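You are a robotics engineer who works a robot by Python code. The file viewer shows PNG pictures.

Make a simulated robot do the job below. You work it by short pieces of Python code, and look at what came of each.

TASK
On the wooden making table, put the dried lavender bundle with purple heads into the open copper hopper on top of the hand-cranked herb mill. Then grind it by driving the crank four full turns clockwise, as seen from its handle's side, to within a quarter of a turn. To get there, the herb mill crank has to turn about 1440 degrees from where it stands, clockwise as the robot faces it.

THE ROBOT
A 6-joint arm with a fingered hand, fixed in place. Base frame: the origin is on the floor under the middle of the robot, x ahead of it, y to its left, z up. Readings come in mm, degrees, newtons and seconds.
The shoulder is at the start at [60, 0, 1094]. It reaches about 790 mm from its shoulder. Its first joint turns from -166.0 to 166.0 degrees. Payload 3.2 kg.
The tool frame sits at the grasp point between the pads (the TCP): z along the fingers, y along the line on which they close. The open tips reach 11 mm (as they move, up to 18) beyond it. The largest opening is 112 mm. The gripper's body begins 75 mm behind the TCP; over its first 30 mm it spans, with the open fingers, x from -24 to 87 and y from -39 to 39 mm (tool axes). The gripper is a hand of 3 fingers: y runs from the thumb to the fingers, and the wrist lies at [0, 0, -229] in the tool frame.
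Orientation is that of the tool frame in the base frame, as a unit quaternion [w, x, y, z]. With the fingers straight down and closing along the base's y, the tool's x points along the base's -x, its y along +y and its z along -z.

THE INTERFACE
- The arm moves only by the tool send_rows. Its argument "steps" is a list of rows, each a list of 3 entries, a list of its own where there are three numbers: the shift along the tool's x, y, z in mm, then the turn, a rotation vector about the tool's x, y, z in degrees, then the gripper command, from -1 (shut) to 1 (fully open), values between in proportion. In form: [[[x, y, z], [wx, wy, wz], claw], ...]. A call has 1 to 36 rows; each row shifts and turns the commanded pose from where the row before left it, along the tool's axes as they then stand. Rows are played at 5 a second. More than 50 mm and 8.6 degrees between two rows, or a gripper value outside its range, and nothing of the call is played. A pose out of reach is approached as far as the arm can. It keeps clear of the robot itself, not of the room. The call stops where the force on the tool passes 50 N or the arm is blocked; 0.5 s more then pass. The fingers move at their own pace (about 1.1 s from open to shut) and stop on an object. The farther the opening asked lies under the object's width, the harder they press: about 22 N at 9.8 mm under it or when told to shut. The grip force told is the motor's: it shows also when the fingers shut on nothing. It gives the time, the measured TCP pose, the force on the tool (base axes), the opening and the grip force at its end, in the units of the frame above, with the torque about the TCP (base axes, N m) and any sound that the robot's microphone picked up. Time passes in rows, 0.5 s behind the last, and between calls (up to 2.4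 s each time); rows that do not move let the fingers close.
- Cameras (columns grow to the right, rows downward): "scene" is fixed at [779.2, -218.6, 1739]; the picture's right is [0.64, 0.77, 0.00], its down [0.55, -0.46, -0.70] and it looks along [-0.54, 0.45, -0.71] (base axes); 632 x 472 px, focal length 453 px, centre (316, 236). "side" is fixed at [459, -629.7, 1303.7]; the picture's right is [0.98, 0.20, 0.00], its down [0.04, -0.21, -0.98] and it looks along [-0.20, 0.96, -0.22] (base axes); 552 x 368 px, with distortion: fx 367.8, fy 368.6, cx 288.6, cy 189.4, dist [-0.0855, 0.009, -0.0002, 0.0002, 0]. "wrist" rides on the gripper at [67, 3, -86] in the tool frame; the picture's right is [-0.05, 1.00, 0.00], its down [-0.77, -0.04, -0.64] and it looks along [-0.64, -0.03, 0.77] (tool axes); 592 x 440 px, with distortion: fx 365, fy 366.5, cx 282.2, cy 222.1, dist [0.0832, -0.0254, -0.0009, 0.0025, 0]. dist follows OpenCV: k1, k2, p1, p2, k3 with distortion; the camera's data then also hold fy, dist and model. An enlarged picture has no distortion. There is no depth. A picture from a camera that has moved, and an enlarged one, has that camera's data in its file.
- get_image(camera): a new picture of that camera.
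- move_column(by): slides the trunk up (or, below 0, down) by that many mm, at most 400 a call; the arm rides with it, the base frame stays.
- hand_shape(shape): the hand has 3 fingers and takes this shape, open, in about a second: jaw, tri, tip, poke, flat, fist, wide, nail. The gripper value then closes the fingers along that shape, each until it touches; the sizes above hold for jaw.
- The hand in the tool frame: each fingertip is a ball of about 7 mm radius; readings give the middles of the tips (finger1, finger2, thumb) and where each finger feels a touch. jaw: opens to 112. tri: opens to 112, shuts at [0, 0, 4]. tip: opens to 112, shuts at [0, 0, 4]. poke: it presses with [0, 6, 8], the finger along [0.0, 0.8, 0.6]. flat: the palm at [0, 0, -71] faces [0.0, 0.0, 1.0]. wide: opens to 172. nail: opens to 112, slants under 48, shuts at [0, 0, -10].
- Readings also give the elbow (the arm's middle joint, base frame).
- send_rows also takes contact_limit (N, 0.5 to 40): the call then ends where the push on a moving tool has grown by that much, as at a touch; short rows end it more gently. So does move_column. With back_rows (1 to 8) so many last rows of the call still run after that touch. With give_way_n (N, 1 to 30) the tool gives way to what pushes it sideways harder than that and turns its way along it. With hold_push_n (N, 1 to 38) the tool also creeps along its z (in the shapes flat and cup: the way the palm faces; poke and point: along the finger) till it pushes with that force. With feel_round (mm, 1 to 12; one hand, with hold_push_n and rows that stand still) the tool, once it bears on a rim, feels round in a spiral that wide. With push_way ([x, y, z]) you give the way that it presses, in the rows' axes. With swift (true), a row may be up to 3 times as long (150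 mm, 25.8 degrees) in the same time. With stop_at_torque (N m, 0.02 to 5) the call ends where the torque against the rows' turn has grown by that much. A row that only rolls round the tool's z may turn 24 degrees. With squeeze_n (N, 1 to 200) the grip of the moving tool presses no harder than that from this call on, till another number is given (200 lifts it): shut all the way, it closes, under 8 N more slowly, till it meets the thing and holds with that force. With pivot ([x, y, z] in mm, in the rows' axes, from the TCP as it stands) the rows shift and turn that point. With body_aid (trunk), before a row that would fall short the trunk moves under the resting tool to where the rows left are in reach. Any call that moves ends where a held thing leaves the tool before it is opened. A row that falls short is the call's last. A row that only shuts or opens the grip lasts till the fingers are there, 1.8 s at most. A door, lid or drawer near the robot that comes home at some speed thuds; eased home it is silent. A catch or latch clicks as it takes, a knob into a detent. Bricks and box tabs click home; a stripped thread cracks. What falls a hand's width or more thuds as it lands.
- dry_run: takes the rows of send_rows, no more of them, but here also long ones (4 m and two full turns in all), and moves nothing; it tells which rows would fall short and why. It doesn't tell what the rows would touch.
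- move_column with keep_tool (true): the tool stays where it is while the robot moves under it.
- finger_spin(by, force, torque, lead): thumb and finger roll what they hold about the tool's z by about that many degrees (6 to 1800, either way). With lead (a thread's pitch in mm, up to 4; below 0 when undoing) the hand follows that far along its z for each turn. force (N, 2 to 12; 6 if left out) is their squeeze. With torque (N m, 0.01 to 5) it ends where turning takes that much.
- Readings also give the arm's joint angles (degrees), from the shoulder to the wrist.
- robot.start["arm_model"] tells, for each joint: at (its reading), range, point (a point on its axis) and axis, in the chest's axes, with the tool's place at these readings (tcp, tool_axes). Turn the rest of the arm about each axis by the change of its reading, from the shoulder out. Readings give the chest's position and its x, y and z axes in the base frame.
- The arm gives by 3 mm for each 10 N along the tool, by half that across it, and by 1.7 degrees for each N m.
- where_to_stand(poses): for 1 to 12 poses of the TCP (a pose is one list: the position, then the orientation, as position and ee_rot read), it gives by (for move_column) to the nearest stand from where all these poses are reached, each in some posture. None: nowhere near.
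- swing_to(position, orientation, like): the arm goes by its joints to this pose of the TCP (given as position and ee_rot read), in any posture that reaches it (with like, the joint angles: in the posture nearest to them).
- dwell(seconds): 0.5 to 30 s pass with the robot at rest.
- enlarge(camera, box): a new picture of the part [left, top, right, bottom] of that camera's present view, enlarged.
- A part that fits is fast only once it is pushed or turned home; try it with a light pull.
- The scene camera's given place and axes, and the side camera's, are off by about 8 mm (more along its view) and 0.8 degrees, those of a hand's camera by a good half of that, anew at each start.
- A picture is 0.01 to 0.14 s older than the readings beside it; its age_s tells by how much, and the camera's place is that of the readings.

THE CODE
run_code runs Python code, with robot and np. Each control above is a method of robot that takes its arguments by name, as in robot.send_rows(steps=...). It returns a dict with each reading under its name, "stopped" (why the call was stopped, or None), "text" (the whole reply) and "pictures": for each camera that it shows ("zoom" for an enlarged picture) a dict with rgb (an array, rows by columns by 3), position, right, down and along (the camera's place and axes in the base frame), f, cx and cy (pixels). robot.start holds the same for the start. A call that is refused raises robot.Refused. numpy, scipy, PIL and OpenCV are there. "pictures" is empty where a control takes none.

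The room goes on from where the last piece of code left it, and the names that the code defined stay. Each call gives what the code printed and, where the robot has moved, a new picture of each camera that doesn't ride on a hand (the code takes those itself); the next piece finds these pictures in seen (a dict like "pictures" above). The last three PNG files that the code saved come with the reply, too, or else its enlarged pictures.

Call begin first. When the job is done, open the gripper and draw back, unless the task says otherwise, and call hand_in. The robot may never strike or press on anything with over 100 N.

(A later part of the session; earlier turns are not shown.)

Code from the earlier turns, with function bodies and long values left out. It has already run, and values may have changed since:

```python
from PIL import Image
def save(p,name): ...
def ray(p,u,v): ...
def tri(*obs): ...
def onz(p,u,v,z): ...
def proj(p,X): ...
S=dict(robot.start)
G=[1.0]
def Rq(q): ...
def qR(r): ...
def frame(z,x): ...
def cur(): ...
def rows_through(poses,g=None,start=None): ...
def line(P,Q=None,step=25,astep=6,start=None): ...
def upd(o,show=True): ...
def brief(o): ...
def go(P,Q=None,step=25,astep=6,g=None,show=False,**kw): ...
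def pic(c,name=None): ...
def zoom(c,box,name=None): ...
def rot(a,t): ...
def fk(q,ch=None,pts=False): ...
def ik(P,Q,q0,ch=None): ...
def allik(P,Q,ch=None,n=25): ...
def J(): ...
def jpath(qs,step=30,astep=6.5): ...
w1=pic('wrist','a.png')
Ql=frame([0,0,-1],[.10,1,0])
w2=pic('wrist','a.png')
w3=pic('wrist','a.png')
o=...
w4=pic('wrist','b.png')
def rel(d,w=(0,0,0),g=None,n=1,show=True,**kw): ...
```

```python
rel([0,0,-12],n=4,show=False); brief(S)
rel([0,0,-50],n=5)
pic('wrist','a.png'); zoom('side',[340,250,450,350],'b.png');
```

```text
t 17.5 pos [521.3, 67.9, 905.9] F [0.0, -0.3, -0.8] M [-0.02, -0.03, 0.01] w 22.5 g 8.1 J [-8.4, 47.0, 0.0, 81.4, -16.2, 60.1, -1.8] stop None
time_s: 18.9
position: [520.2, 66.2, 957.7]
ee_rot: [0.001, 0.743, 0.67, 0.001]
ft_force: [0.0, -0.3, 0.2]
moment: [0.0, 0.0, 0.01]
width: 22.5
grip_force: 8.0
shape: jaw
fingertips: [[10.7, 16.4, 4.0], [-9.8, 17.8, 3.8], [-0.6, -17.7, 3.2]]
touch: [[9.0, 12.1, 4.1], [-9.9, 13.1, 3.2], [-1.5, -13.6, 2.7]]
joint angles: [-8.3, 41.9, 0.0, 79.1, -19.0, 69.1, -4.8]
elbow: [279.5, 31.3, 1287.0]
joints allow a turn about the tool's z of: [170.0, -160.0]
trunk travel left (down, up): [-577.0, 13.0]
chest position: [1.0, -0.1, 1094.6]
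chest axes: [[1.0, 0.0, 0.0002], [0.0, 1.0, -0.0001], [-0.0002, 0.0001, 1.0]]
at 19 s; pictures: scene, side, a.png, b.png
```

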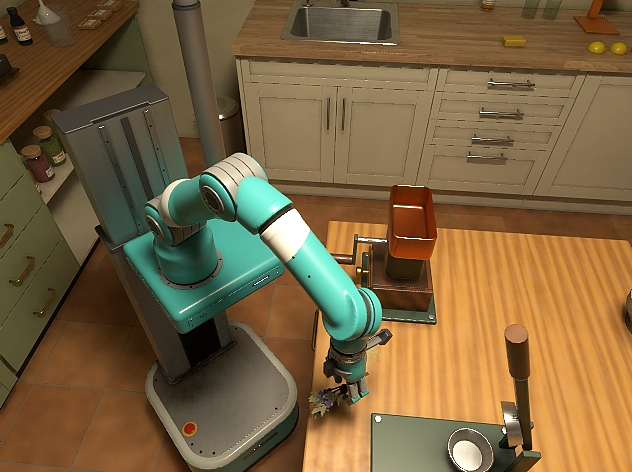

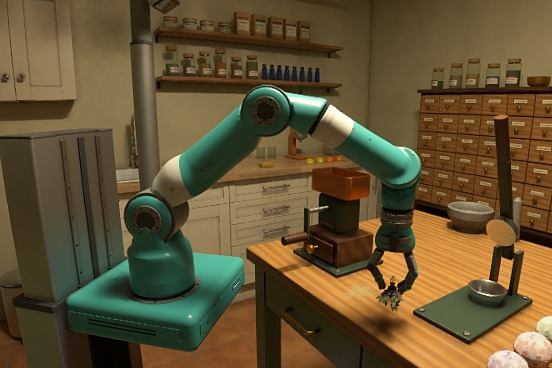

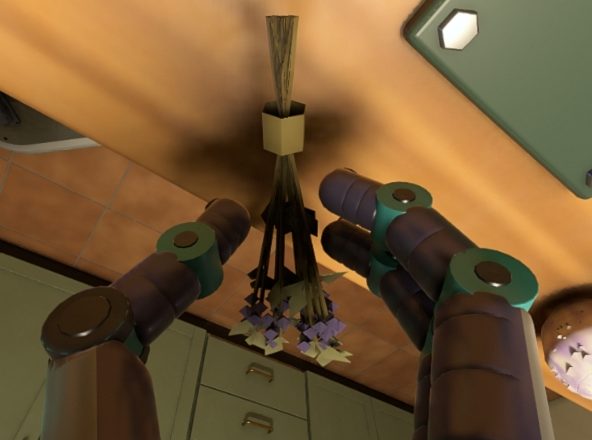

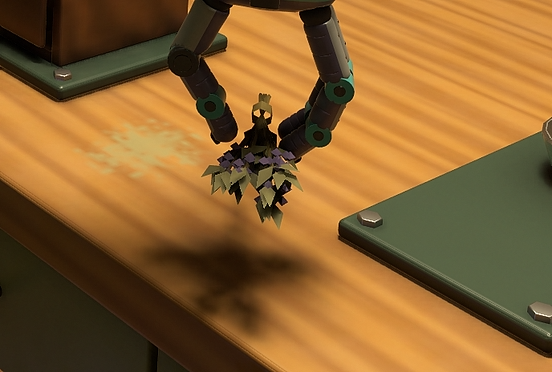

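```python
A=np.array([.715,.70,0]);A/=np.linalg.norm(A); B=np.array([A[1],-A[0],0])
def tilt(t,a=A,x=None):
    a=np.array(a,float);a/=np.linalg.norm(a); x=np.array([-a[1],a[0],0]) if x is None else x
    return frame(np.sin(np.radians(t))*a+np.cos(np.radians(t))*np.array([0,0,-1]),x)
way=[([505,80,1100],tilt(8,[1,0,0])),([480,150,1185],tilt(18,[1,.25,0])),([388,362,1185],tilt(18))]
path=[];st=cur()
for P,Q in way:
    path+=line(P,Q,step=20,astep=4,start=st); st=path[-1]
q=J()
for p,r in path:
    q,e=ik(p,r,q); print(p,q,round(e,1))
rows=rows_through(path); print(len(rows),robot.dry_run(steps=rows)['text'])
for t,z in [(18,1170),(10,1150),(5,1130),(0,1115),(0,1100)]: print(t,z,ik(np.array([388,362,z]),tilt(t),q))
```

```text
[518.3  67.9 975.5] [ -8.6  39.2  80.  -19.6  70.   -5.4] 0.0
[516.4  69.7 993.3] [ -8.9  36.8  80.4 -20.2  71.4  -6.2] 0.0
[ 514.5   71.4 1011.1] [ -9.3  34.6  80.4 -21.   73.   -7. ] 0.0
[ 512.6   73.1 1028.8] [ -9.6  32.4  80.2 -21.8  74.7  -7.9] 0.0
[ 510.7   74.8 1046.6] [-10.   30.4  79.7 -22.6  76.6  -9. ] 0.0
[ 508.8   76.5 1064.4] [-10.3  28.6  78.9 -23.5  78.6 -10. ] 0.0
[ 506.9   78.3 1082.2] [-10.7  26.9  77.9 -24.5  80.8 -11.2] 0.0
[ 505.   80. 1100.] [-11.   25.3  76.6 -25.6  83.2 -12.5] 0.0
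[ 500.8   91.7 1114.2] [-12.6  23.3  77.  -25.6  83.2 -13.3] 0.0
[ 496.7  103.3 1128.3] [-14.2  21.5  77.  -25.7  83.4 -14.1] 0.0
[ 492.5  115.  1142.5] [-15.8  19.8  76.8 -25.9  83.7 -14.9] 0.0
[ 488.3  126.7 1156.7] [-17.4  18.3  76.3 -26.2  84.1 -15.8] 0.0
[ 484.2  138.3 1170.8] [-19.1  17.   75.5 -26.5  84.6 -16.7] 0.0
[ 480.  150. 1185.] [-20.8  15.8  74.5 -26.9  85.3 -17.6] 0.0
[ 472.3  167.7 1185. ] [-23.3  15.7  74.7 -26.9  85.2 -17.6] 0.0
[ 464.7  185.3 1185. ] [-25.7  15.7  74.7 -26.8  85.2 -17.7] 0.0
[ 457.  203. 1185.] [-28.2  15.8  74.5 -26.9  85.3 -17.8] 0.0
[ 449.3  220.7 1185. ] [-30.7  16.2  73.9 -26.9  85.5 -18. ] 0.0
[ 441.7  238.3 1185. ] [-33.1  16.7  73.2 -27.   85.8 -18.2] 0.0
[ 434.  256. 1185.] [-35.5  17.5  72.1 -27.1  86.2 -18.5] 0.0
[ 426.3  273.7 1185. ] [-37.8  18.4  70.7 -27.2  86.7 -19. ] 0.0
[ 418.7  291.3 1185. ] [-40.1  19.5  69.1 -27.4  87.4 -19.5] 0.0
[ 411.  309. 1185.] [-42.3  20.8  67.1 -27.6  88.3 -20.2] 0.0
[ 403.3  326.7 1185. ] [-44.4  22.3  64.8 -27.9  89.3 -21. ] 0.0
[ 395.7  344.3 1185. ] [-46.5  24.   62.1 -28.3  90.6 -22. ] 0.0
[ 388.  362. 1185.] [-48.5  26.   58.9 -28.7  92.1 -23.2] 0.0
26 every row is in reach
fingertips at the last pose, as now bent (base frame): [[393.0, 381.0, 1186.0], [407.0, 367.0, 1187.0], [376.0, 350.0, 1177.0]]
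18 1170 (array([-48.5,  25.3,  63.4, -26.8,  87.2, -21.2]), np.float64(3.9596093549787476e-12))
10 1150 (array([-48.2,  33.1,  53.1, -31.9, 101. , -27.4]), np.float64(1.3326619147292921e-13))
5 1130 (array([-48.1,  38.3,  47.8, -34.9, 108. , -30.9]), np.float64(3.6374710579915616e-12))
0 1115 (array([-47.9,  44.7,  39. , -40.2, 118.7, -36.6]), np.float64(3.1870074438194336e-12))
0 1100 (array([-47.9,  43.4,  44.7, -36.7, 112.2, -33.1]), np.float64(1.2912088704308163e-13))
at 19 s; pictures: scene, side
```

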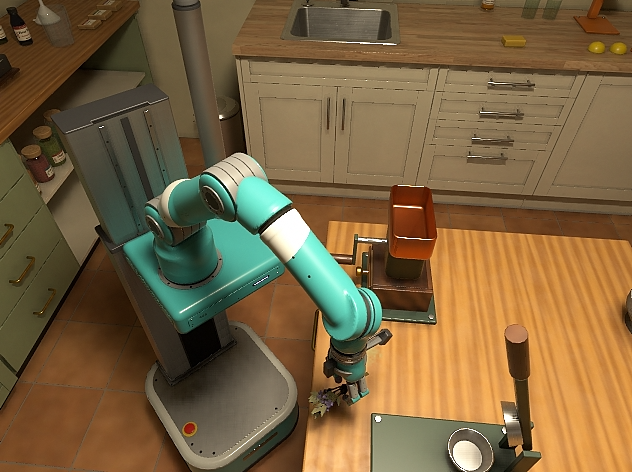

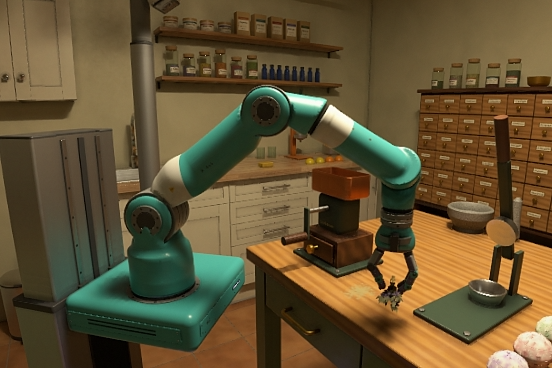

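```python
o=upd(robot.send_rows(steps=rows))
w5=pic('wrist','a.png'); zs8=zoom('side',[290,120,400,220],'b.png'); zs9=zoom('scene',[350,150,480,280],'c.png')
```

```text
time_s: 24.5
position: [386.0, 361.9, 1184.3]
ee_rot: [0.06, 0.381, 0.911, 0.146]
ft_force: [0.4, 0.5, 0.0]
moment: [0.0, 0.01, 0.02]
width: 22.7
grip_force: 7.8
shape: jaw
fingertips: [[10.7, 16.4, 4.0], [-9.8, 17.8, 3.8], [-0.6, -17.7, 3.2]]
touch: [[9.8, 11.8, 4.7], [-9.9, 13.2, 3.3], [-0.9, -13.2, 2.4]]
joint angles: [-48.5, 25.8, 0.0, 59.2, -28.5, 91.8, -23.4]
elbow: [166.1, 119.8, 1346.8]
joints allow a turn about the tool's z of: [190.0, -140.0]
trunk travel left (down, up): [-577.0, 13.0]
chest position: [1.0, -0.3, 1094.6]
chest axes: [[1.0, 0.0, 0.0002], [0.0, 1.0, 0.0001], [-0.0002, -0.0001, 1.0]]
at 24 s; pictures: scene, side, a.png, b.png, c.png
```

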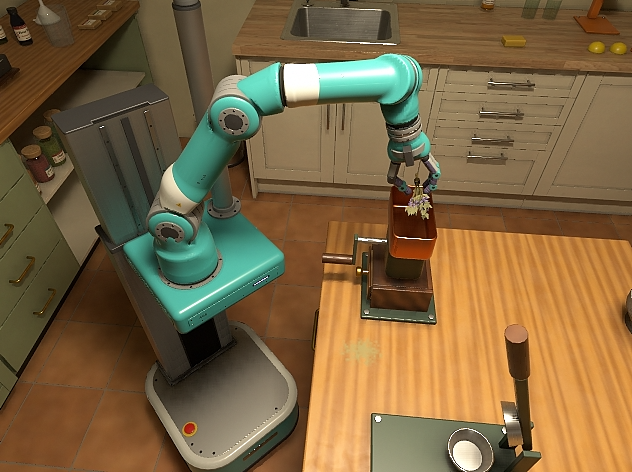

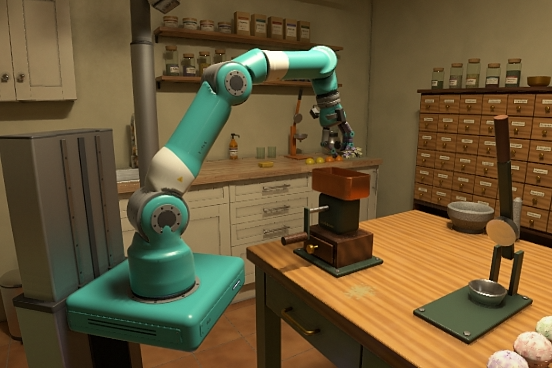

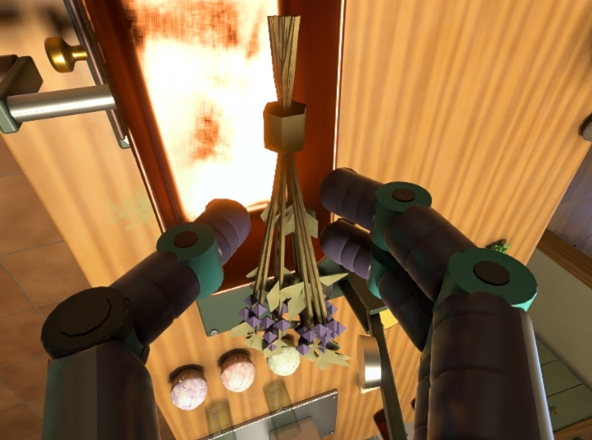

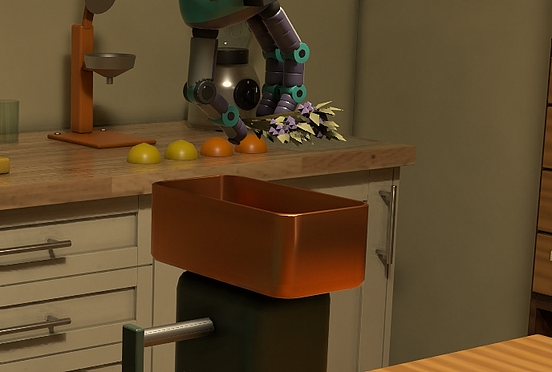

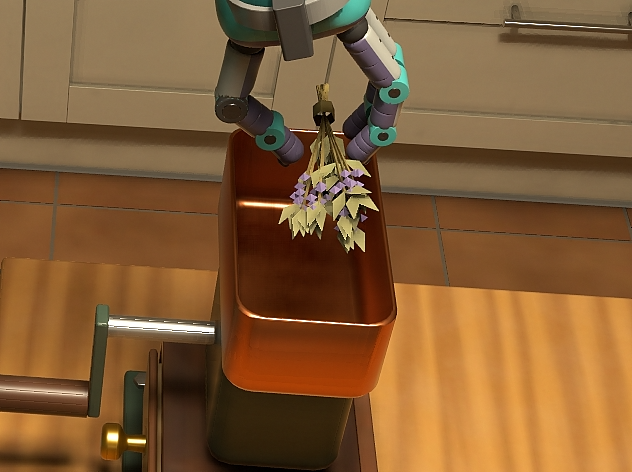

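```python
from PIL import ImageDraw
def tips():
    p,r=cur(); return [p+r.apply(t) for t in S['fingertips']]
def over(p,pts,name,lines=()):
    im=Image.fromarray(p['rgb']).copy(); d=ImageDraw.Draw(im)
    for X in pts:
        u,v=proj(p,X); d.ellipse([u-2,v-2,u+2,v+2],outline=(0,255,255))
    for L in lines:
        d.line([tuple(proj(p,X)) for X in L],fill=(0,255,0))
    im.save(name)
print(tips())
for z in (1127,1130,1135):
    print(z,[ (round(float((onz(w5,*uv,z)-[396,354.5,z])@A),1),round(float((onz(w5,*uv,z)-[396,354.5,z])@B),1)) for uv in [(345,0),(335,160),(87,0),(162,225),(235,288),(320,252)]])
over(zs8,tips(),'a.png'); over(zs9,tips(),'b.png')
print([proj(zs8,t) for t in tips()],[proj(zs9,t) for t in tips()])
print('thumb',tri((zs8,238,132),(zs9,292,152)))
```

```text
[array([ 390.5,  381.3, 1185.6]), array([ 405.8,  367.6, 1186.2]), array([ 375.2,  350.4, 1175.7])]
1127 [(42.3, -53.6), (42.4, 10.6), (-41.8, -60.5), (-42.2, 25.6), (-15.3, 79.7), (36.2, 69.1)]
1130 [(40.8, -54.1), (40.9, 8.7), (-41.4, -60.9), (-41.8, 23.4), (-15.5, 76.3), (34.8, 66.0)]
1135 [(38.5, -55.0), (38.5, 5.5), (-41.0, -61.5), (-41.2, 19.7), (-15.9, 70.7), (32.6, 60.8)]
[array([251.7, 119.1]), array([271.6, 121. ]), array([226.9, 137.2])] [array([350. , 124.6]), array([355.6, 148.6]), array([286.4, 148.9])]
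thumb (array([ 383. ,  345.4, 1180.7]), [0.6, 0.6])
at 24 s; pictures: a.png, b.png
```

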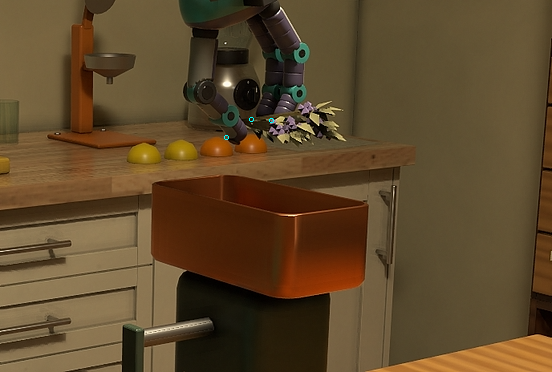

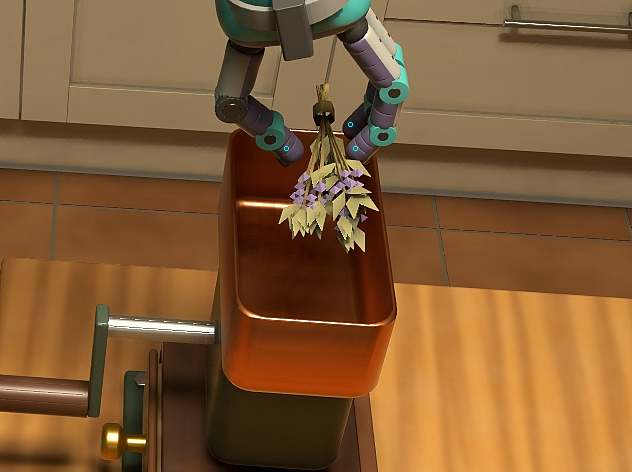

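```python
o=go([385.5,365,1150],tilt(9),step=8,astep=2,contact_limit=4)
if not o['stopped']: o=go([385.5,365,1122],tilt(2),step=4,astep=1.5,contact_limit=3,show=True)
pic('wrist','a.png'); zoom('side',[290,120,400,220],'b.png'); zoom('scene',[350,150,480,280],'c.png');
```

```text
t 26.2 pos [387.1, 366.7, 1149.4] F [0.4, -0.3, -0.5] M [0.0, -0.03, -0.05] w 22.7 g 8.0 J [-48.5, 35.1, 0.0, 49.3, -33.7, 105.0, -29.3] stop None
time_s: 28.1
position: [385.5, 363.9, 1123.0]
ee_rot: [0.005, 0.387, 0.922, 0.015]
ft_force: [-0.2, 0.5, -0.6]
moment: [-0.01, -0.05, -0.01]
width: 22.7
grip_force: 8.0
shape: jaw
fingertips: [[10.7, 16.4, 4.0], [-9.8, 17.8, 3.8], [-0.6, -17.7, 3.2]]
touch: [[9.0, 11.1, 3.8], [-10.0, 12.4, 4.2], [-0.7, -12.9, 3.1]]
joint angles: [-48.2, 42.2, 0.0, 41.6, -38.5, 115.6, -34.6]
elbow: [208.2, 166.5, 1289.1]
joints allow a turn about the tool's z of: [200.0, -130.0]
trunk travel left (down, up): [-577.0, 13.0]
chest position: [1.0, -0.2, 1094.6]
chest axes: [[1.0, 0.0, 0.0002], [0.0, 1.0, 0.0], [-0.0002, 0.0, 1.0]]
at 28 s; pictures: scene, side, a.png, b.png, c.png
```

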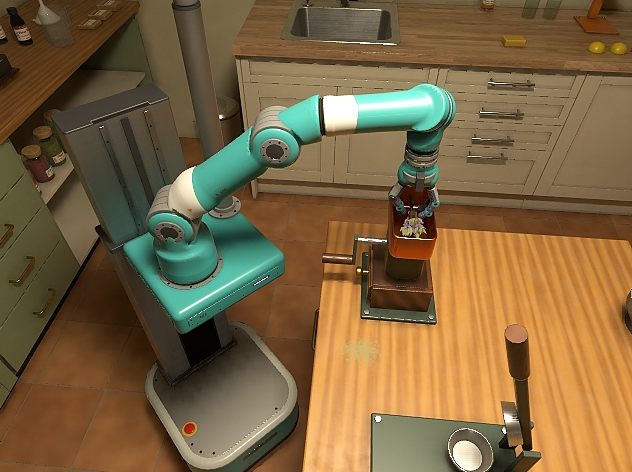

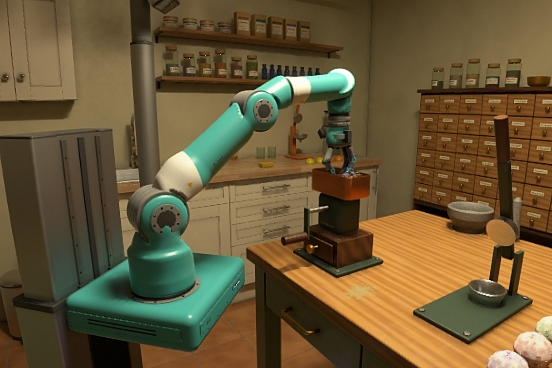

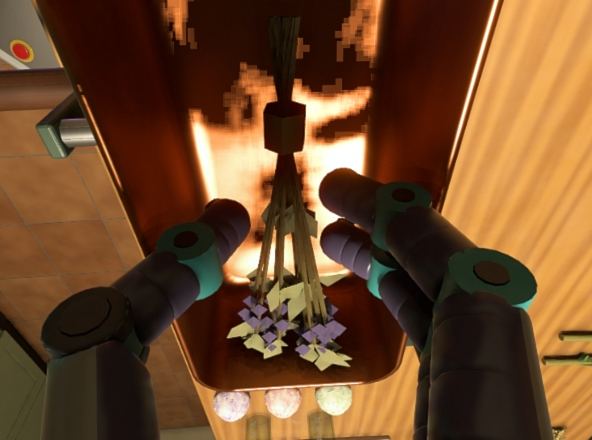

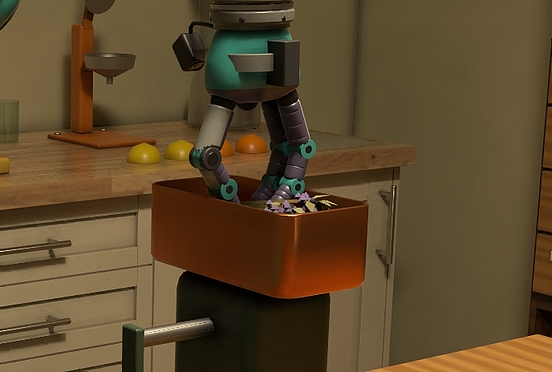

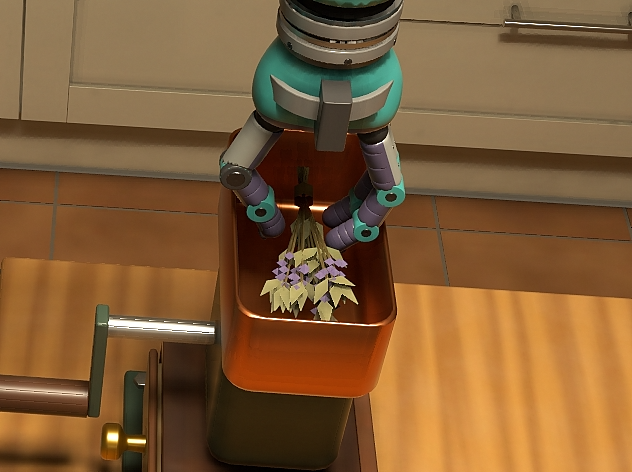

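```python
o=go([385.5,364.5,1114],tilt(1),step=1.5,astep=1.5,contact_limit=2,show=True)
if o['stopped']: rel([0,0,-4],show=False); brief(S)
rel([0,0,0],g=-0.46,n=3)
pic('wrist','a.png'); zoom('side',[290,120,400,220],'b.png'); zoom('scene',[350,150,480,280],'c.png');
```

```text
time_s: 30.3
position: [384.4, 363.4, 1115.3]
ee_rot: [0.003, 0.388, 0.922, 0.007]
ft_force: [-0.1, -0.4, 0.3]
moment: [0.01, 0.0, 0.01]
width: 22.7
grip_force: 7.9
shape: jaw
fingertips: [[10.7, 16.4, 4.0], [-9.8, 17.8, 3.8], [-0.6, -17.7, 3.2]]
touch: [[8.9, 11.9, 3.0], [-10.3, 13.2, 4.3], [-1.9, -12.8, 2.9]]
joint angles: [-48.3, 42.9, 0.0, 42.3, -38.3, 115.1, -34.2]
elbow: [211.1, 166.9, 1288.2]
joints allow a turn about the tool's z of: [200.0, -130.0]
trunk travel left (down, up): [-577.0, 13.0]
chest position: [1.1, -0.1, 1094.6]
chest axes: [[1.0, -0.0001, 0.0001], [0.0001, 1.0, 0.0], [-0.0001, 0.0, 1.0]]
stopped in row 7: the force on the tool changed by as much as was asked; the commanded pose now lies on the row's line, as far along as the tool got
t 30.8 pos [383.7, 364.8, 1119.0] F [1.1, 0.0, 0.7] M [0.01, -0.02, 0.0] w 22.7 g 7.9 J [-48.3, 43.3, 0.0, 40.8, -39.3, 116.8, -35.1] stop None
time_s: 32.5
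position: [383.2, 364.4, 1119.4]
ee_rot: [0.003, 0.388, 0.922, 0.007]
ft_force: [-0.7, -2.0, 0.6]
mean force: [-0.84, -0.67, 0.04]
moment: [0.01, -0.02, 0.03]
width: 30.6
grip_force: 0.0
shape: jaw
fingertips: [[9.3, 20.3, 3.0], [-10.2, 19.4, 3.1], [0.2, -20.9, 2.4]]
touch: [[10.2, 41.5, -10.5], [-10.1, 40.9, -10.5], [1.0, -38.2, -12.1]]
joint angles: [-48.3, 43.2, 0.0, 40.9, -39.2, 116.8, -35.1]
elbow: [209.8, 169.2, 1290.5]
joints allow a turn about the tool's z of: [200.0, -130.0]
trunk travel left (down, up): [-577.0, 13.0]
chest position: [0.9, -0.3, 1094.6]
chest axes: [[1.0, 0.0, 0.0003], [0.0, 1.0, 0.0001], [-0.0003, -0.0001, 1.0]]
at 33 s; pictures: scene, side, a.png, b.png, c.png
```

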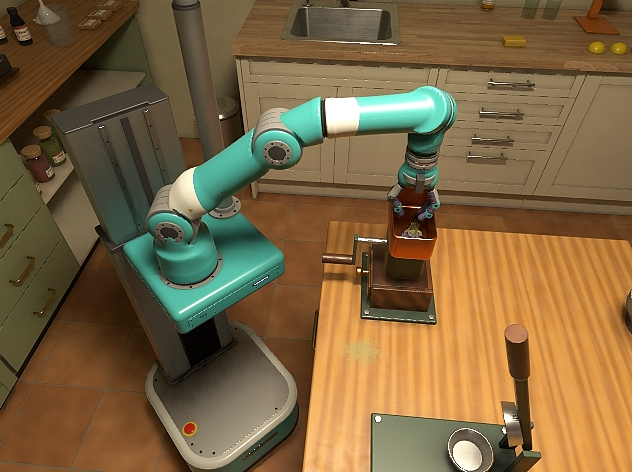

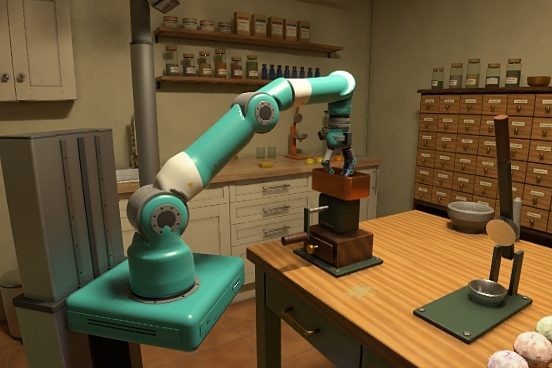

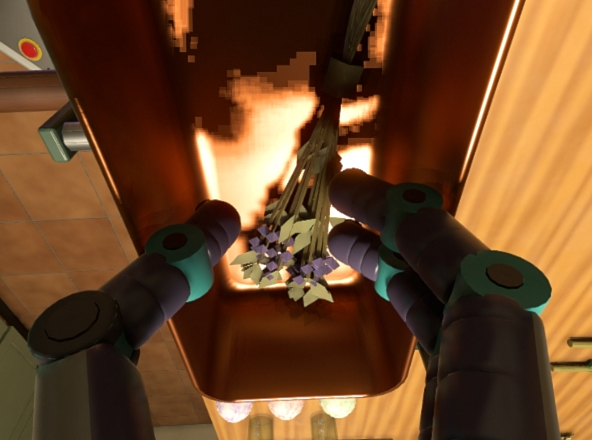

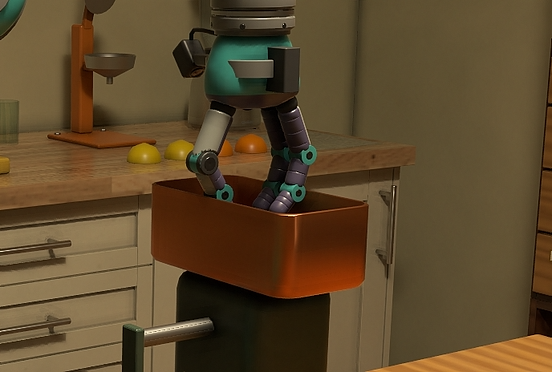

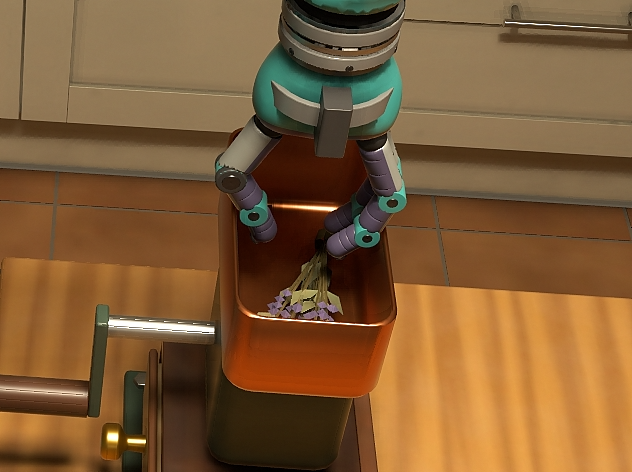

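```python
o=go([384,364.5,1133],tilt(4),step=4,astep=1.5)
o=go([384,364.5,1160],tilt(12),step=8,astep=2.5)
o=go([384,364.5,1200],tilt(22),step=12,astep=3)
pic('wrist','a.png'); zoom('scene',[350,170,460,280],'c.png');
```

```text
t 33.8 pos [384.8, 364.4, 1131.5] F [-0.1, 0.7, -0.6] M [0.03, 0.01, -0.02] w 30.0 g 0.0 J [-48.3, 39.8, 0.0, 44.4, -36.8, 112.1, -32.5] stop None
t 34.9 pos [383.7, 365.2, 1161.6] F [0.3, 0.1, -0.2] M [0.0, 0.02, 0.01] w 30.4 g 0.2 J [-48.8, 31.3, 0.0, 53.8, -31.5, 99.5, -26.0] stop None
t 36.1 pos [385.1, 364.1, 1199.4] F [-0.1, 0.2, -0.8] M [0.02, 0.01, -0.01] w 30.4 g 0.0 J [-49.2, 22.7, 0.0, 62.1, -27.6, 87.2, -20.3] stop None
at 36 s; pictures: scene, side, a.png, c.png
```

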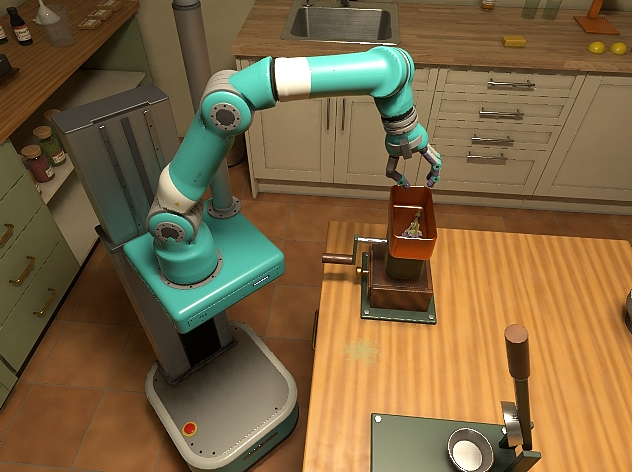

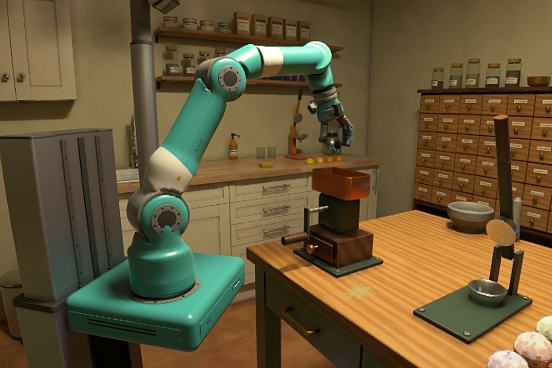

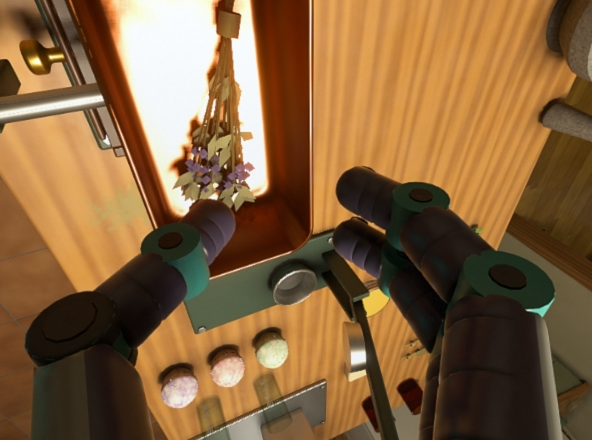

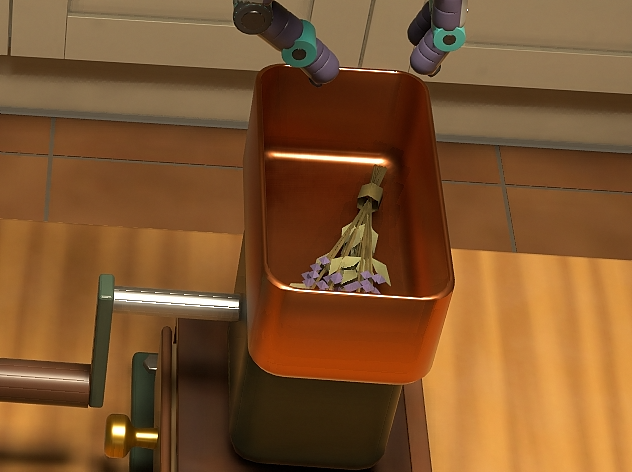

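```python
Z=np.array([0,0,1.])
def Qc(t): 
    t=np.radians(t); return frame(np.sin(t)*A-np.cos(t)*Z,-np.cos(t)*A-np.sin(t)*Z)
C0=np.array([285,261,1038.])
# seen from the robot (looking along +A) right is +B; clockwise from the bottom goes to the left (-B)
def circ(th,C=C0,r=70): th=np.radians(th); return C+r*(-np.sin(th)*B-np.cos(th)*Z)
for ch in (1094.6,1000):
  for t in (0,15,30,45):
    q=np.array([-49,0,110,-20,60,-100.]); qs=[];es=[];el=[]
    for th in range(0,361,20):
        q,e=ik(circ(th),Qc(t),q,ch); qs.append(q);es.append(e)
    qs=np.array(qs); print(ch,t,'min',qs.min(0),'max',qs.max(0),'err',round(max(es),1))
```

```text
1094.6 0 min [ -60.5    9.8   97.   -25.3   51.9 -117. ] max [-37.9  20.8 114.7 -13.7  86.9 -91.7] err 0.0
1094.6 15 min [ -63.6   -1.   112.   -20.9   26.2 -112.4] max [-36.6  12.9 129.6  -6.   63.3 -75.2] err 0.0
1094.6 30 min [ -67.8  -10.2  126.5 -120.9   -5.  -142.4] max [-34.7   8.9 143.6  61.5  39.5  35. ] err 0.0
1094.6 45 min [ -73.1  -16.7  141.7  -11.7  -25.9 -172. ] max [-34.2  11.  147.  109.1  11.6 -74.7] err 34.4
1000 0 min [ -60.5    9.2   76.   -38.2   75.  -127.8] max [-37.9  12.4 104.3 -21.  115.1 -99.8] err 0.0
1000 15 min [ -63.6   -2.5   92.4  -28.7   51.3 -119.1] max [-36.6   2.2 119.1 -13.7  88.9 -86.1] err 0.0
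1000 30 min [ -67.8  -13.3  108.1  -30.2   26.7 -116.6] max [-34.7  -5.8 133.5  -2.1  64.6 -65.3] err 0.0
1000 45 min [ -73.1  -22.4  123.2 -105.5    1.6 -141.7] max [-32.3 -10.  147.   45.8  41.3  16. ] err 0.7
at 36 s; pictures: none, as the robot has not moved
```

```python
for ch,t in ((975,30),(950,30),(950,35)):
    q=np.array([-49,0,110,-20,60,-100.]); qs=[];es=[]
    for th in range(0,361,20):
        q,e=ik(circ(th),Qc(t),q,ch); qs.append(q);es.append(e)
    qs=np.array(qs); print(ch,t,'min',qs.min(0),'max',qs.max(0),'err',round(max(es),1))
path=line([330,310,1230],tilt(22),step=25,astep=6); path+=line([270,246,1235],Qc(20),step=25,astep=6,start=path[-1])
q=J()
for p,r in path:
    q,e=ik(p,r,q); print(p,q,round(e,1))
G[0]=0.0
rows=rows_through(path); d=robot.dry_run(steps=rows); print(len(rows),d['text'])
if 'every row is in reach' in d['text']:
    upd(robot.send_rows(steps=rows)); w6=pic('wrist','a.png')
```

```text
975 30 min [ -67.8  -13.1  102.3  -30.7   33.8 -117.7] max [-34.7  -7.9 129.9  -5.   71.1 -70.1] err 0.0
950 30 min [ -67.8  -12.7   96.   -31.8   40.7 -118.9] max [-34.7  -9.1 125.8  -7.6  77.8 -74.2] err 0.0
950 35 min [ -69.5  -16.1  101.5  -34.1   32.6 -118.7] max [-34.  -11.8 130.6  -2.9  69.5 -66.2] err 0.0
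[ 371.3  350.6 1207.1] [-49.5  18.4  67.1 -27.3  86.3 -19.5] 0.0
[ 357.6  337.1 1214.7] [-49.8  14.3  71.3 -27.3  86.2 -19.3] 0.0
[ 343.8  323.5 1222.3] [-50.   10.4  74.9 -27.5  86.5 -19.2] 0.0
[ 330.  310. 1230.] [-50.3   6.7  78.1 -27.8  87.2 -19.3] 0.0
[ 326.2  306.  1230.3] [-50.3   5.6  79.3 -27.6  87.1 -24.9] 0.0
[ 322.5  302.  1230.6] [-50.3   4.6  80.5 -27.5  87.1 -30.6] 0.0
[ 318.8  298.  1230.9] [-50.3   3.6  81.6 -27.4  87.1 -36.2] 0.0
[ 315.   294.  1231.2] [-50.3   2.6  82.7 -27.4  87.1 -41.9] 0.0
[ 311.2  290.  1231.6] [-50.3   1.6  83.7 -27.4  87.2 -47.5] 0.0
[ 307.5  286.  1231.9] [-50.4   0.6  84.7 -27.4  87.3 -53.2] 0.0
[ 303.8  282.  1232.2] [-50.4  -0.3  85.7 -27.4  87.5 -58.8] 0.0
[ 300.   278.  1232.5] [-50.5  -1.3  86.7 -27.5  87.7 -64.5] 0.0
[ 296.2  274.  1232.8] [-50.5  -2.2  87.6 -27.6  87.9 -70.1] 0.0
[ 292.5  270.  1233.1] [-50.6  -3.2  88.5 -27.7  88.1 -75.7] 0.0
[ 288.8  266.  1233.4] [-50.7  -4.1  89.4 -27.9  88.4 -81.4] 0.0
[ 285.   262.  1233.8] [-50.8  -5.1  90.3 -28.   88.6 -87. ] 0.0
[ 281.2  258.  1234.1] [-50.9  -6.   91.1 -28.2  88.9 -92.6] 0.0
[ 277.5  254.  1234.4] [-51.1  -7.   92.  -28.5  89.2 -98.2] 0.0
[ 273.8  250.  1234.7] [ -51.2   -7.9   92.8  -28.7   89.5 -103.8] 0.0
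[ 270.  246. 1235.] [ -51.4   -8.8   93.6  -29.    89.9 -109.3] 0.0
20 every row is in reach
fingertips at the last pose, as now bent (base frame): [[249.0, 255.0, 1226.0], [263.0, 268.0, 1233.0], [287.0, 229.0, 1232.0]]
time_s: 40.4
position: [269.7, 243.2, 1235.6]
ee_rot: [0.163, -0.374, 0.91, 0.066]
ft_force: [0.5, 0.2, -1.3]
moment: [-0.01, -0.02, 0.03]
width: 55.7
grip_force: 0.0
shape: jaw
fingertips: [[9.9, 34.0, 5.4], [-10.0, 35.4, 3.9], [0.4, -36.2, 3.5]]
joint angles: [-50.9, -9.2, 0.0, 93.9, -28.7, 89.5, -110.0]
elbow: [51.3, -9.8, 1389.8]
joints allow a turn about the tool's z of: [280.0, -60.0]
trunk travel left (down, up): [-577.0, 13.0]
chest position: [1.0, -0.2, 1094.6]
chest axes: [[1.0, 0.0, 0.0002], [0.0, 1.0, 0.0001], [-0.0002, -0.0001, 1.0]]
at 40 s; pictures: scene, side, a.png
```

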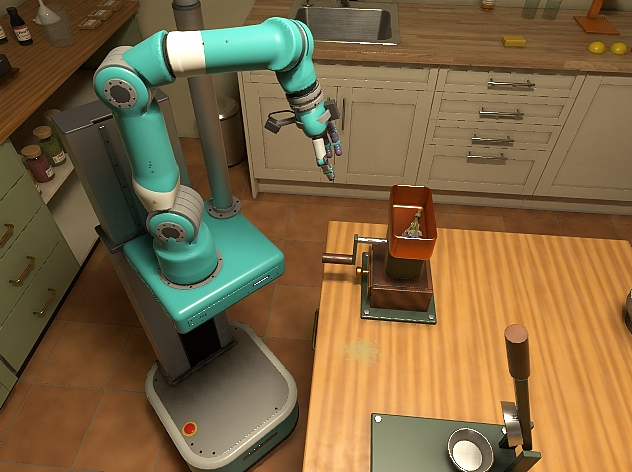

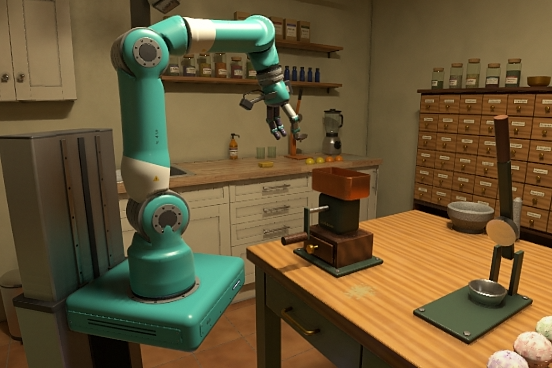

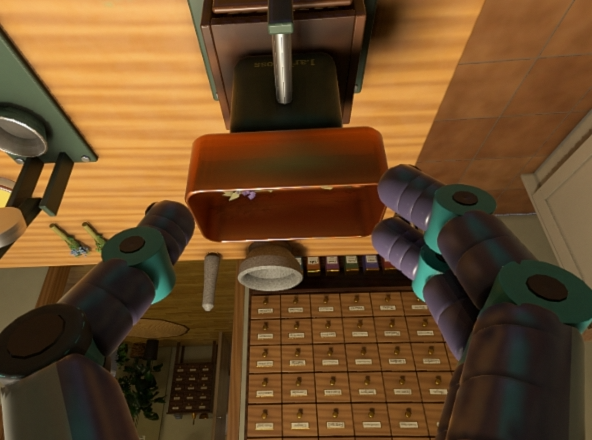

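```python
upd(robot.move_column(by=-135))
v1=pic('wrist','a.png')
```

```text
time_s: 42.6
position: [270.0, 245.5, 1100.9]
ee_rot: [0.162, -0.374, 0.911, 0.067]
ft_force: [-0.1, -0.4, 0.3]
moment: [-0.02, 0.0, -0.01]
width: 55.7
grip_force: 0.0
shape: jaw
fingertips: [[9.9, 34.0, 5.4], [-10.0, 35.4, 3.9], [0.4, -36.2, 3.5]]
joint angles: [-50.9, -9.0, 0.0, 93.5, -28.8, 89.9, -110.0]
elbow: [50.3, -8.5, 1257.0]
trunk travel left (down, up): [-442.0, 148.0]
chest position: [-0.6, 1.2, 958.0]
chest axes: [[1.0, 0.0, 0.0001], [0.0, 1.0, 0.0], [-0.0001, 0.0, 1.0]]
at 43 s; pictures: scene, side, a.png
```

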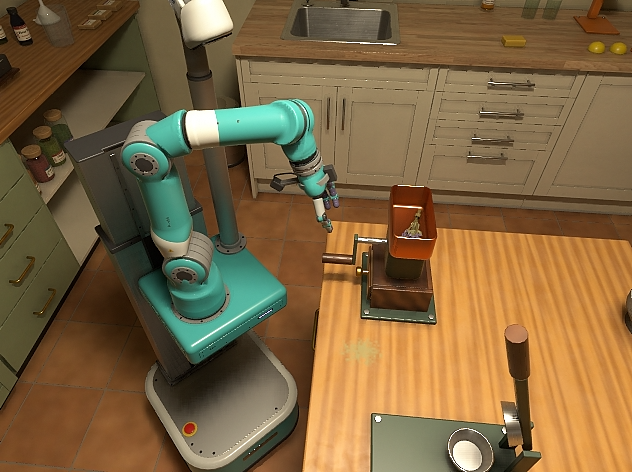

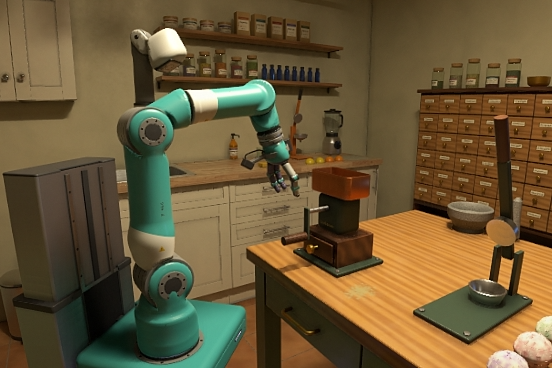

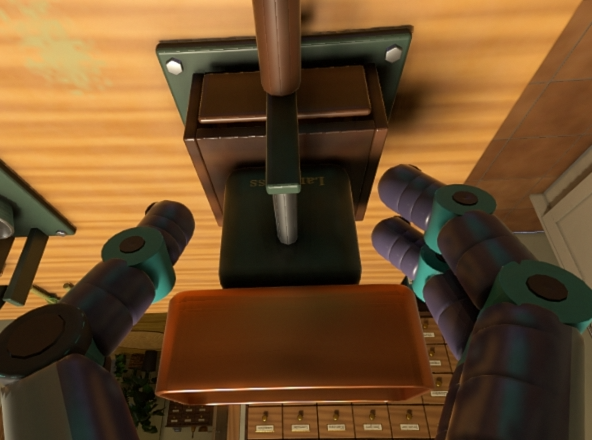

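```python
O=np.array([388.5,359.5,0])
def W(a,b,z): return O+a*A+b*B+z*Z
def M(X): X=np.array(X,float)-O; return np.array([X@A,X@B,X[2]]).round(1)
print(M(S['position']))
views=[]
G[0]=1.0
for i,(a,b,z,t) in enumerate([(-190,60,1040,20),(-190,-60,1040,20),(-185,0,1010,25)]):
    P=W(a,b,z); print(ik(P,Qc(t),J()))
    o=go(P,Qc(t),step=20,contact_limit=None) if False else go(P,Qc(t),step=20)
    robot.dwell(seconds=0.5)
    views.append(pic('wrist','abc'[i]+'.png'))
```

```text
[-164.4   -1.4 1100.9]
(array([ -35.5,  -14.9,  111.8,  -17.5,   74.7, -120.8]), np.float64(2.9161600701190543e-13))
t 44.0 pos [296.0, 181.2, 1038.1] F [-0.3, 1.2, -0.8] M [-0.02, 0.0, 0.0] w 111.3 g 0.1 J [-35.2, -15.0, 0.0, 112.5, -16.9, 73.9, -121.1] stop None
(array([-65.9, -12.2, 109.5, -29.3,  75.7, -87.4]), np.float64(1.3954241333660338e-13))
t 46.3 pos [209.8, 270.1, 1039.9] F [0.8, 0.0, -0.6] M [0.01, 0.0, 0.03] w 111.4 g 0.0 J [-66.7, -11.8, 0.0, 109.3, -30.0, 76.0, -86.6] stop None
(array([-51.7, -17.3, 122. , -19.8,  59.1, -96.7]), np.float64(2.0927339105790802e-13))
t 48.0 pos [257.3, 231.8, 1009.1] F [-0.2, 0.2, -0.3] M [0.0, -0.05, -0.03] w 111.4 g 0.2 J [-52.2, -16.9, 0.0, 121.8, -20.1, 58.9, -95.8] stop None
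at 48 s; pictures: scene, side, a.png, b.png, c.png
```

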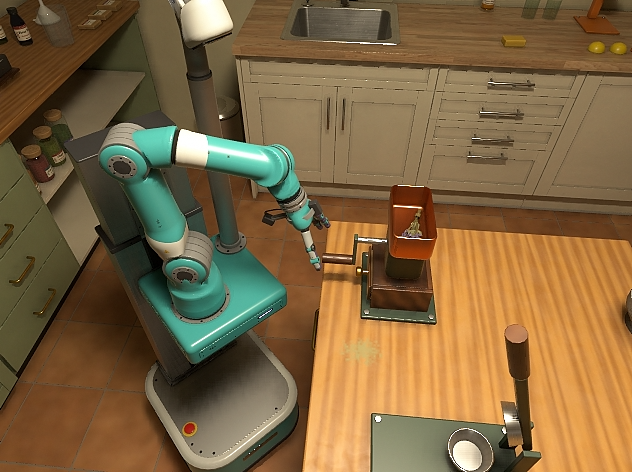

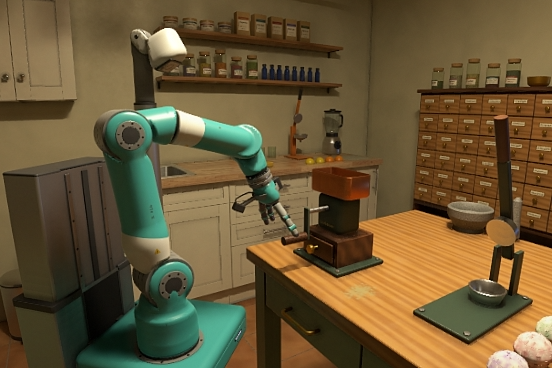

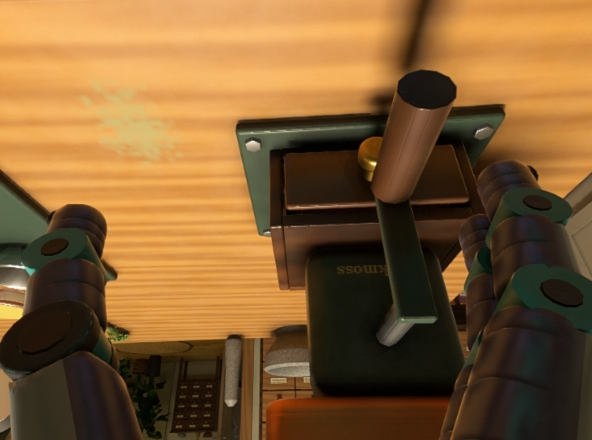

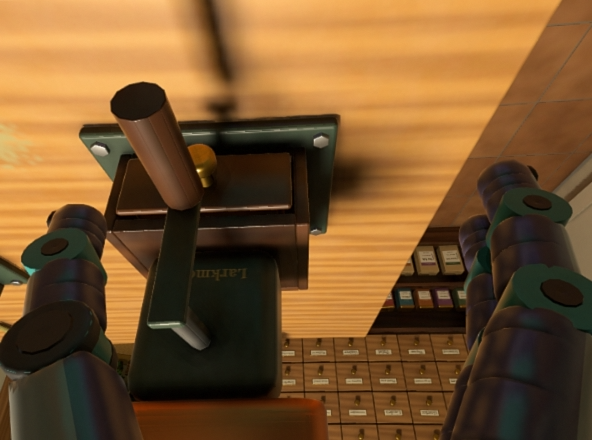

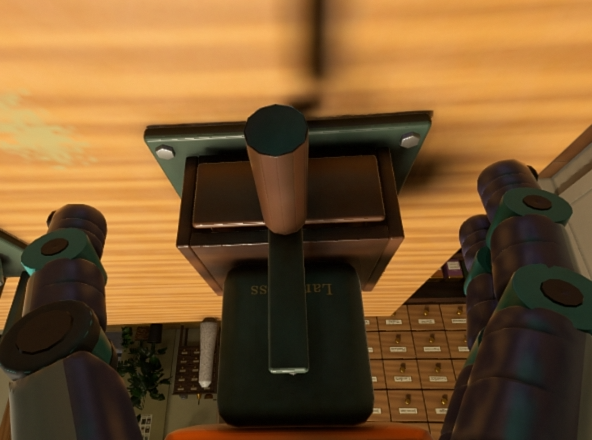

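```python
va,vb,vc=views
def T(n,*obs):
    X,e=tri(*obs); print(n,X,M(X),e); return X
he=T('handle end',(va,427,89),(vb,138,101),(vc,276.5,130))
b1=T('bolt +B',(va,253,145),(vb,99.5,150),(vc,165,153),(v1,174.5,66))
b2=T('bolt -B',(va,483.5,132.5),(vb,321,141),(vc,409.5,141),(v1,394,53.5))
t1=T('armtop +B',(va,400,317),(vb,147.5,323),(vc,270,369),(v1,266.5,185))
t2=T('armtop -B',(va,436,316),(vb,184,321.5),(vc,308.5,368),(v1,300,184))
sb=T('shaft body',(va,387,338),(vb,200,342),(v1,287.5,236))
hr=T('handle root',(va,393,188),(vb,182,194),(vc,283,218),(v1,281,80))
d=b1-b2; print('B dir',d/np.linalg.norm(d)*1000, B*1000)
def up(p,box,name,k=4):
    Image.fromarray(p['rgb']).crop(box).resize(((box[2]-box[0])*k,(box[3]-box[1])*k),Image.BICUBIC).save(name)
up(va,(340,60,480,360),'a.png',3); up(vb,(100,70,240,370),'b.png',3)
```

```text
handle end [266.3 237.9 969.9] [-172.4    1.4  969.9] [0.2, 0.1, 0.2]
bolt +B [403.8 251.2 897.4] [-64.8  88.1 897.4] [0.8, 0.9, 0.5, 1.2]
bolt -B [280.2 375.3 897.5] [-66.3 -87.1 897.5] [1.1, 0.4, 0.2, 1.1]
armtop +B [ 320.5  279.8 1047. ] [-104.3    9.4 1047. ] [0.9, 0.8, 0.9, 1.0]
armtop -B [ 309.1  292.9 1046.5] [-103.3   -8.  1046.5] [1.0, 1.0, 1.1, 1.2]
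shaft body [ 364.1  334.7 1040.1] [ -34.8    0.7 1040.1] [1.2, 0.8, 1.3]
handle root [311.5 282.5 974.3] [-108.9    1.2  974.3] [1.2, 1.1, 1.0, 1.4]
B dir [ 705.7 -708.5   -0.6] [ 699.6 -714.6    0. ]
at 48 s; pictures: a.png, b.png
```

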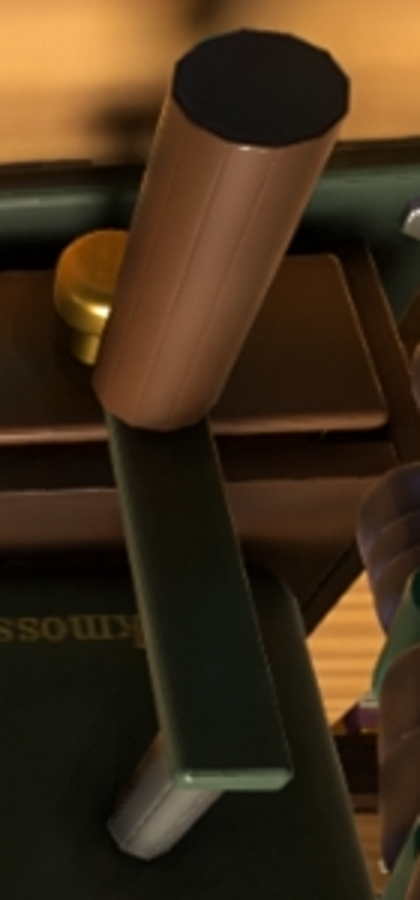

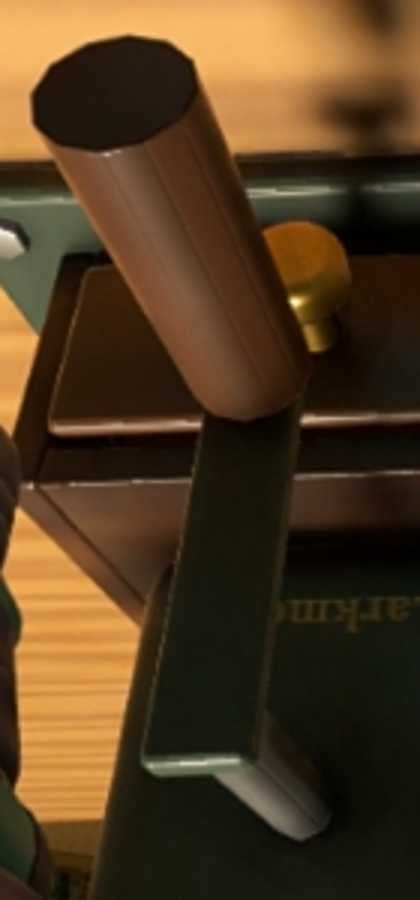

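```python
yaw=np.radians(44.85); A=np.array([np.cos(yaw),np.sin(yaw),0]); B=np.array([A[1],-A[0],0])
O=he+172.4*A; O[2]=0; print(O,M(he),M(sb),M((t1+t2)/2))
QC=Qc(30); zt=QC.as_matrix()[:,2]
H0=W(-143,0,970); Pg=H0-3*zt
o=go(Pg-45*zt,QC,step=10,astep=2,g=0.0)
o=go(Pg,QC,step=6,contact_limit=5,show=True)
print(M(S['position']),M(Pg))
g1=pic('wrist','a.png'); zoom('side',[255,195,345,275],'b.png'); zoom('scene',[295,215,385,295],'c.png');
```

```text
[388.5 359.5   0. ] [-172.4    0.   969.9] [ -34.8    0.3 1040.1] [-103.8   -0.1 1046.8]
t 49.5 pos [268.2, 240.0, 1011.2] F [-0.4, 0.1, 0.3] M [0.02, -0.01, 0.01] w 70.0 g 0.2 J [-51.2, -17.3, 0.0, 123.5, -17.7, 51.4, -94.7] stop None
time_s: 51.9
position: [287.5, 257.8, 973.8]
ee_rot: [0.239, -0.368, 0.893, 0.097]
ft_force: [0.1, 0.1, 0.1]
moment: [-0.01, -0.02, -0.02]
width: 55.4
grip_force: 0.0
shape: jaw
fingertips: [[10.2, 33.5, 3.4], [-10.2, 34.3, 5.0], [0.2, -36.3, 2.5]]
joint angles: [-50.8, -10.4, 0.0, 126.1, -15.9, 40.2, -90.6]
elbow: [48.0, -14.8, 1254.7]
joints allow a turn about the tool's z of: [260.0, -80.0]
trunk travel left (down, up): [-442.0, 148.0]
chest position: [-0.6, 1.3, 958.1]
chest axes: [[1.0, 0.0, 0.0001], [0.0, 1.0, -0.0001], [-0.0001, 0.0001, 1.0]]
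[-143.3    0.8  973.8] [-144.5   -0.   972.6]
at 52 s; pictures: scene, side, a.png, b.png, c.png
```

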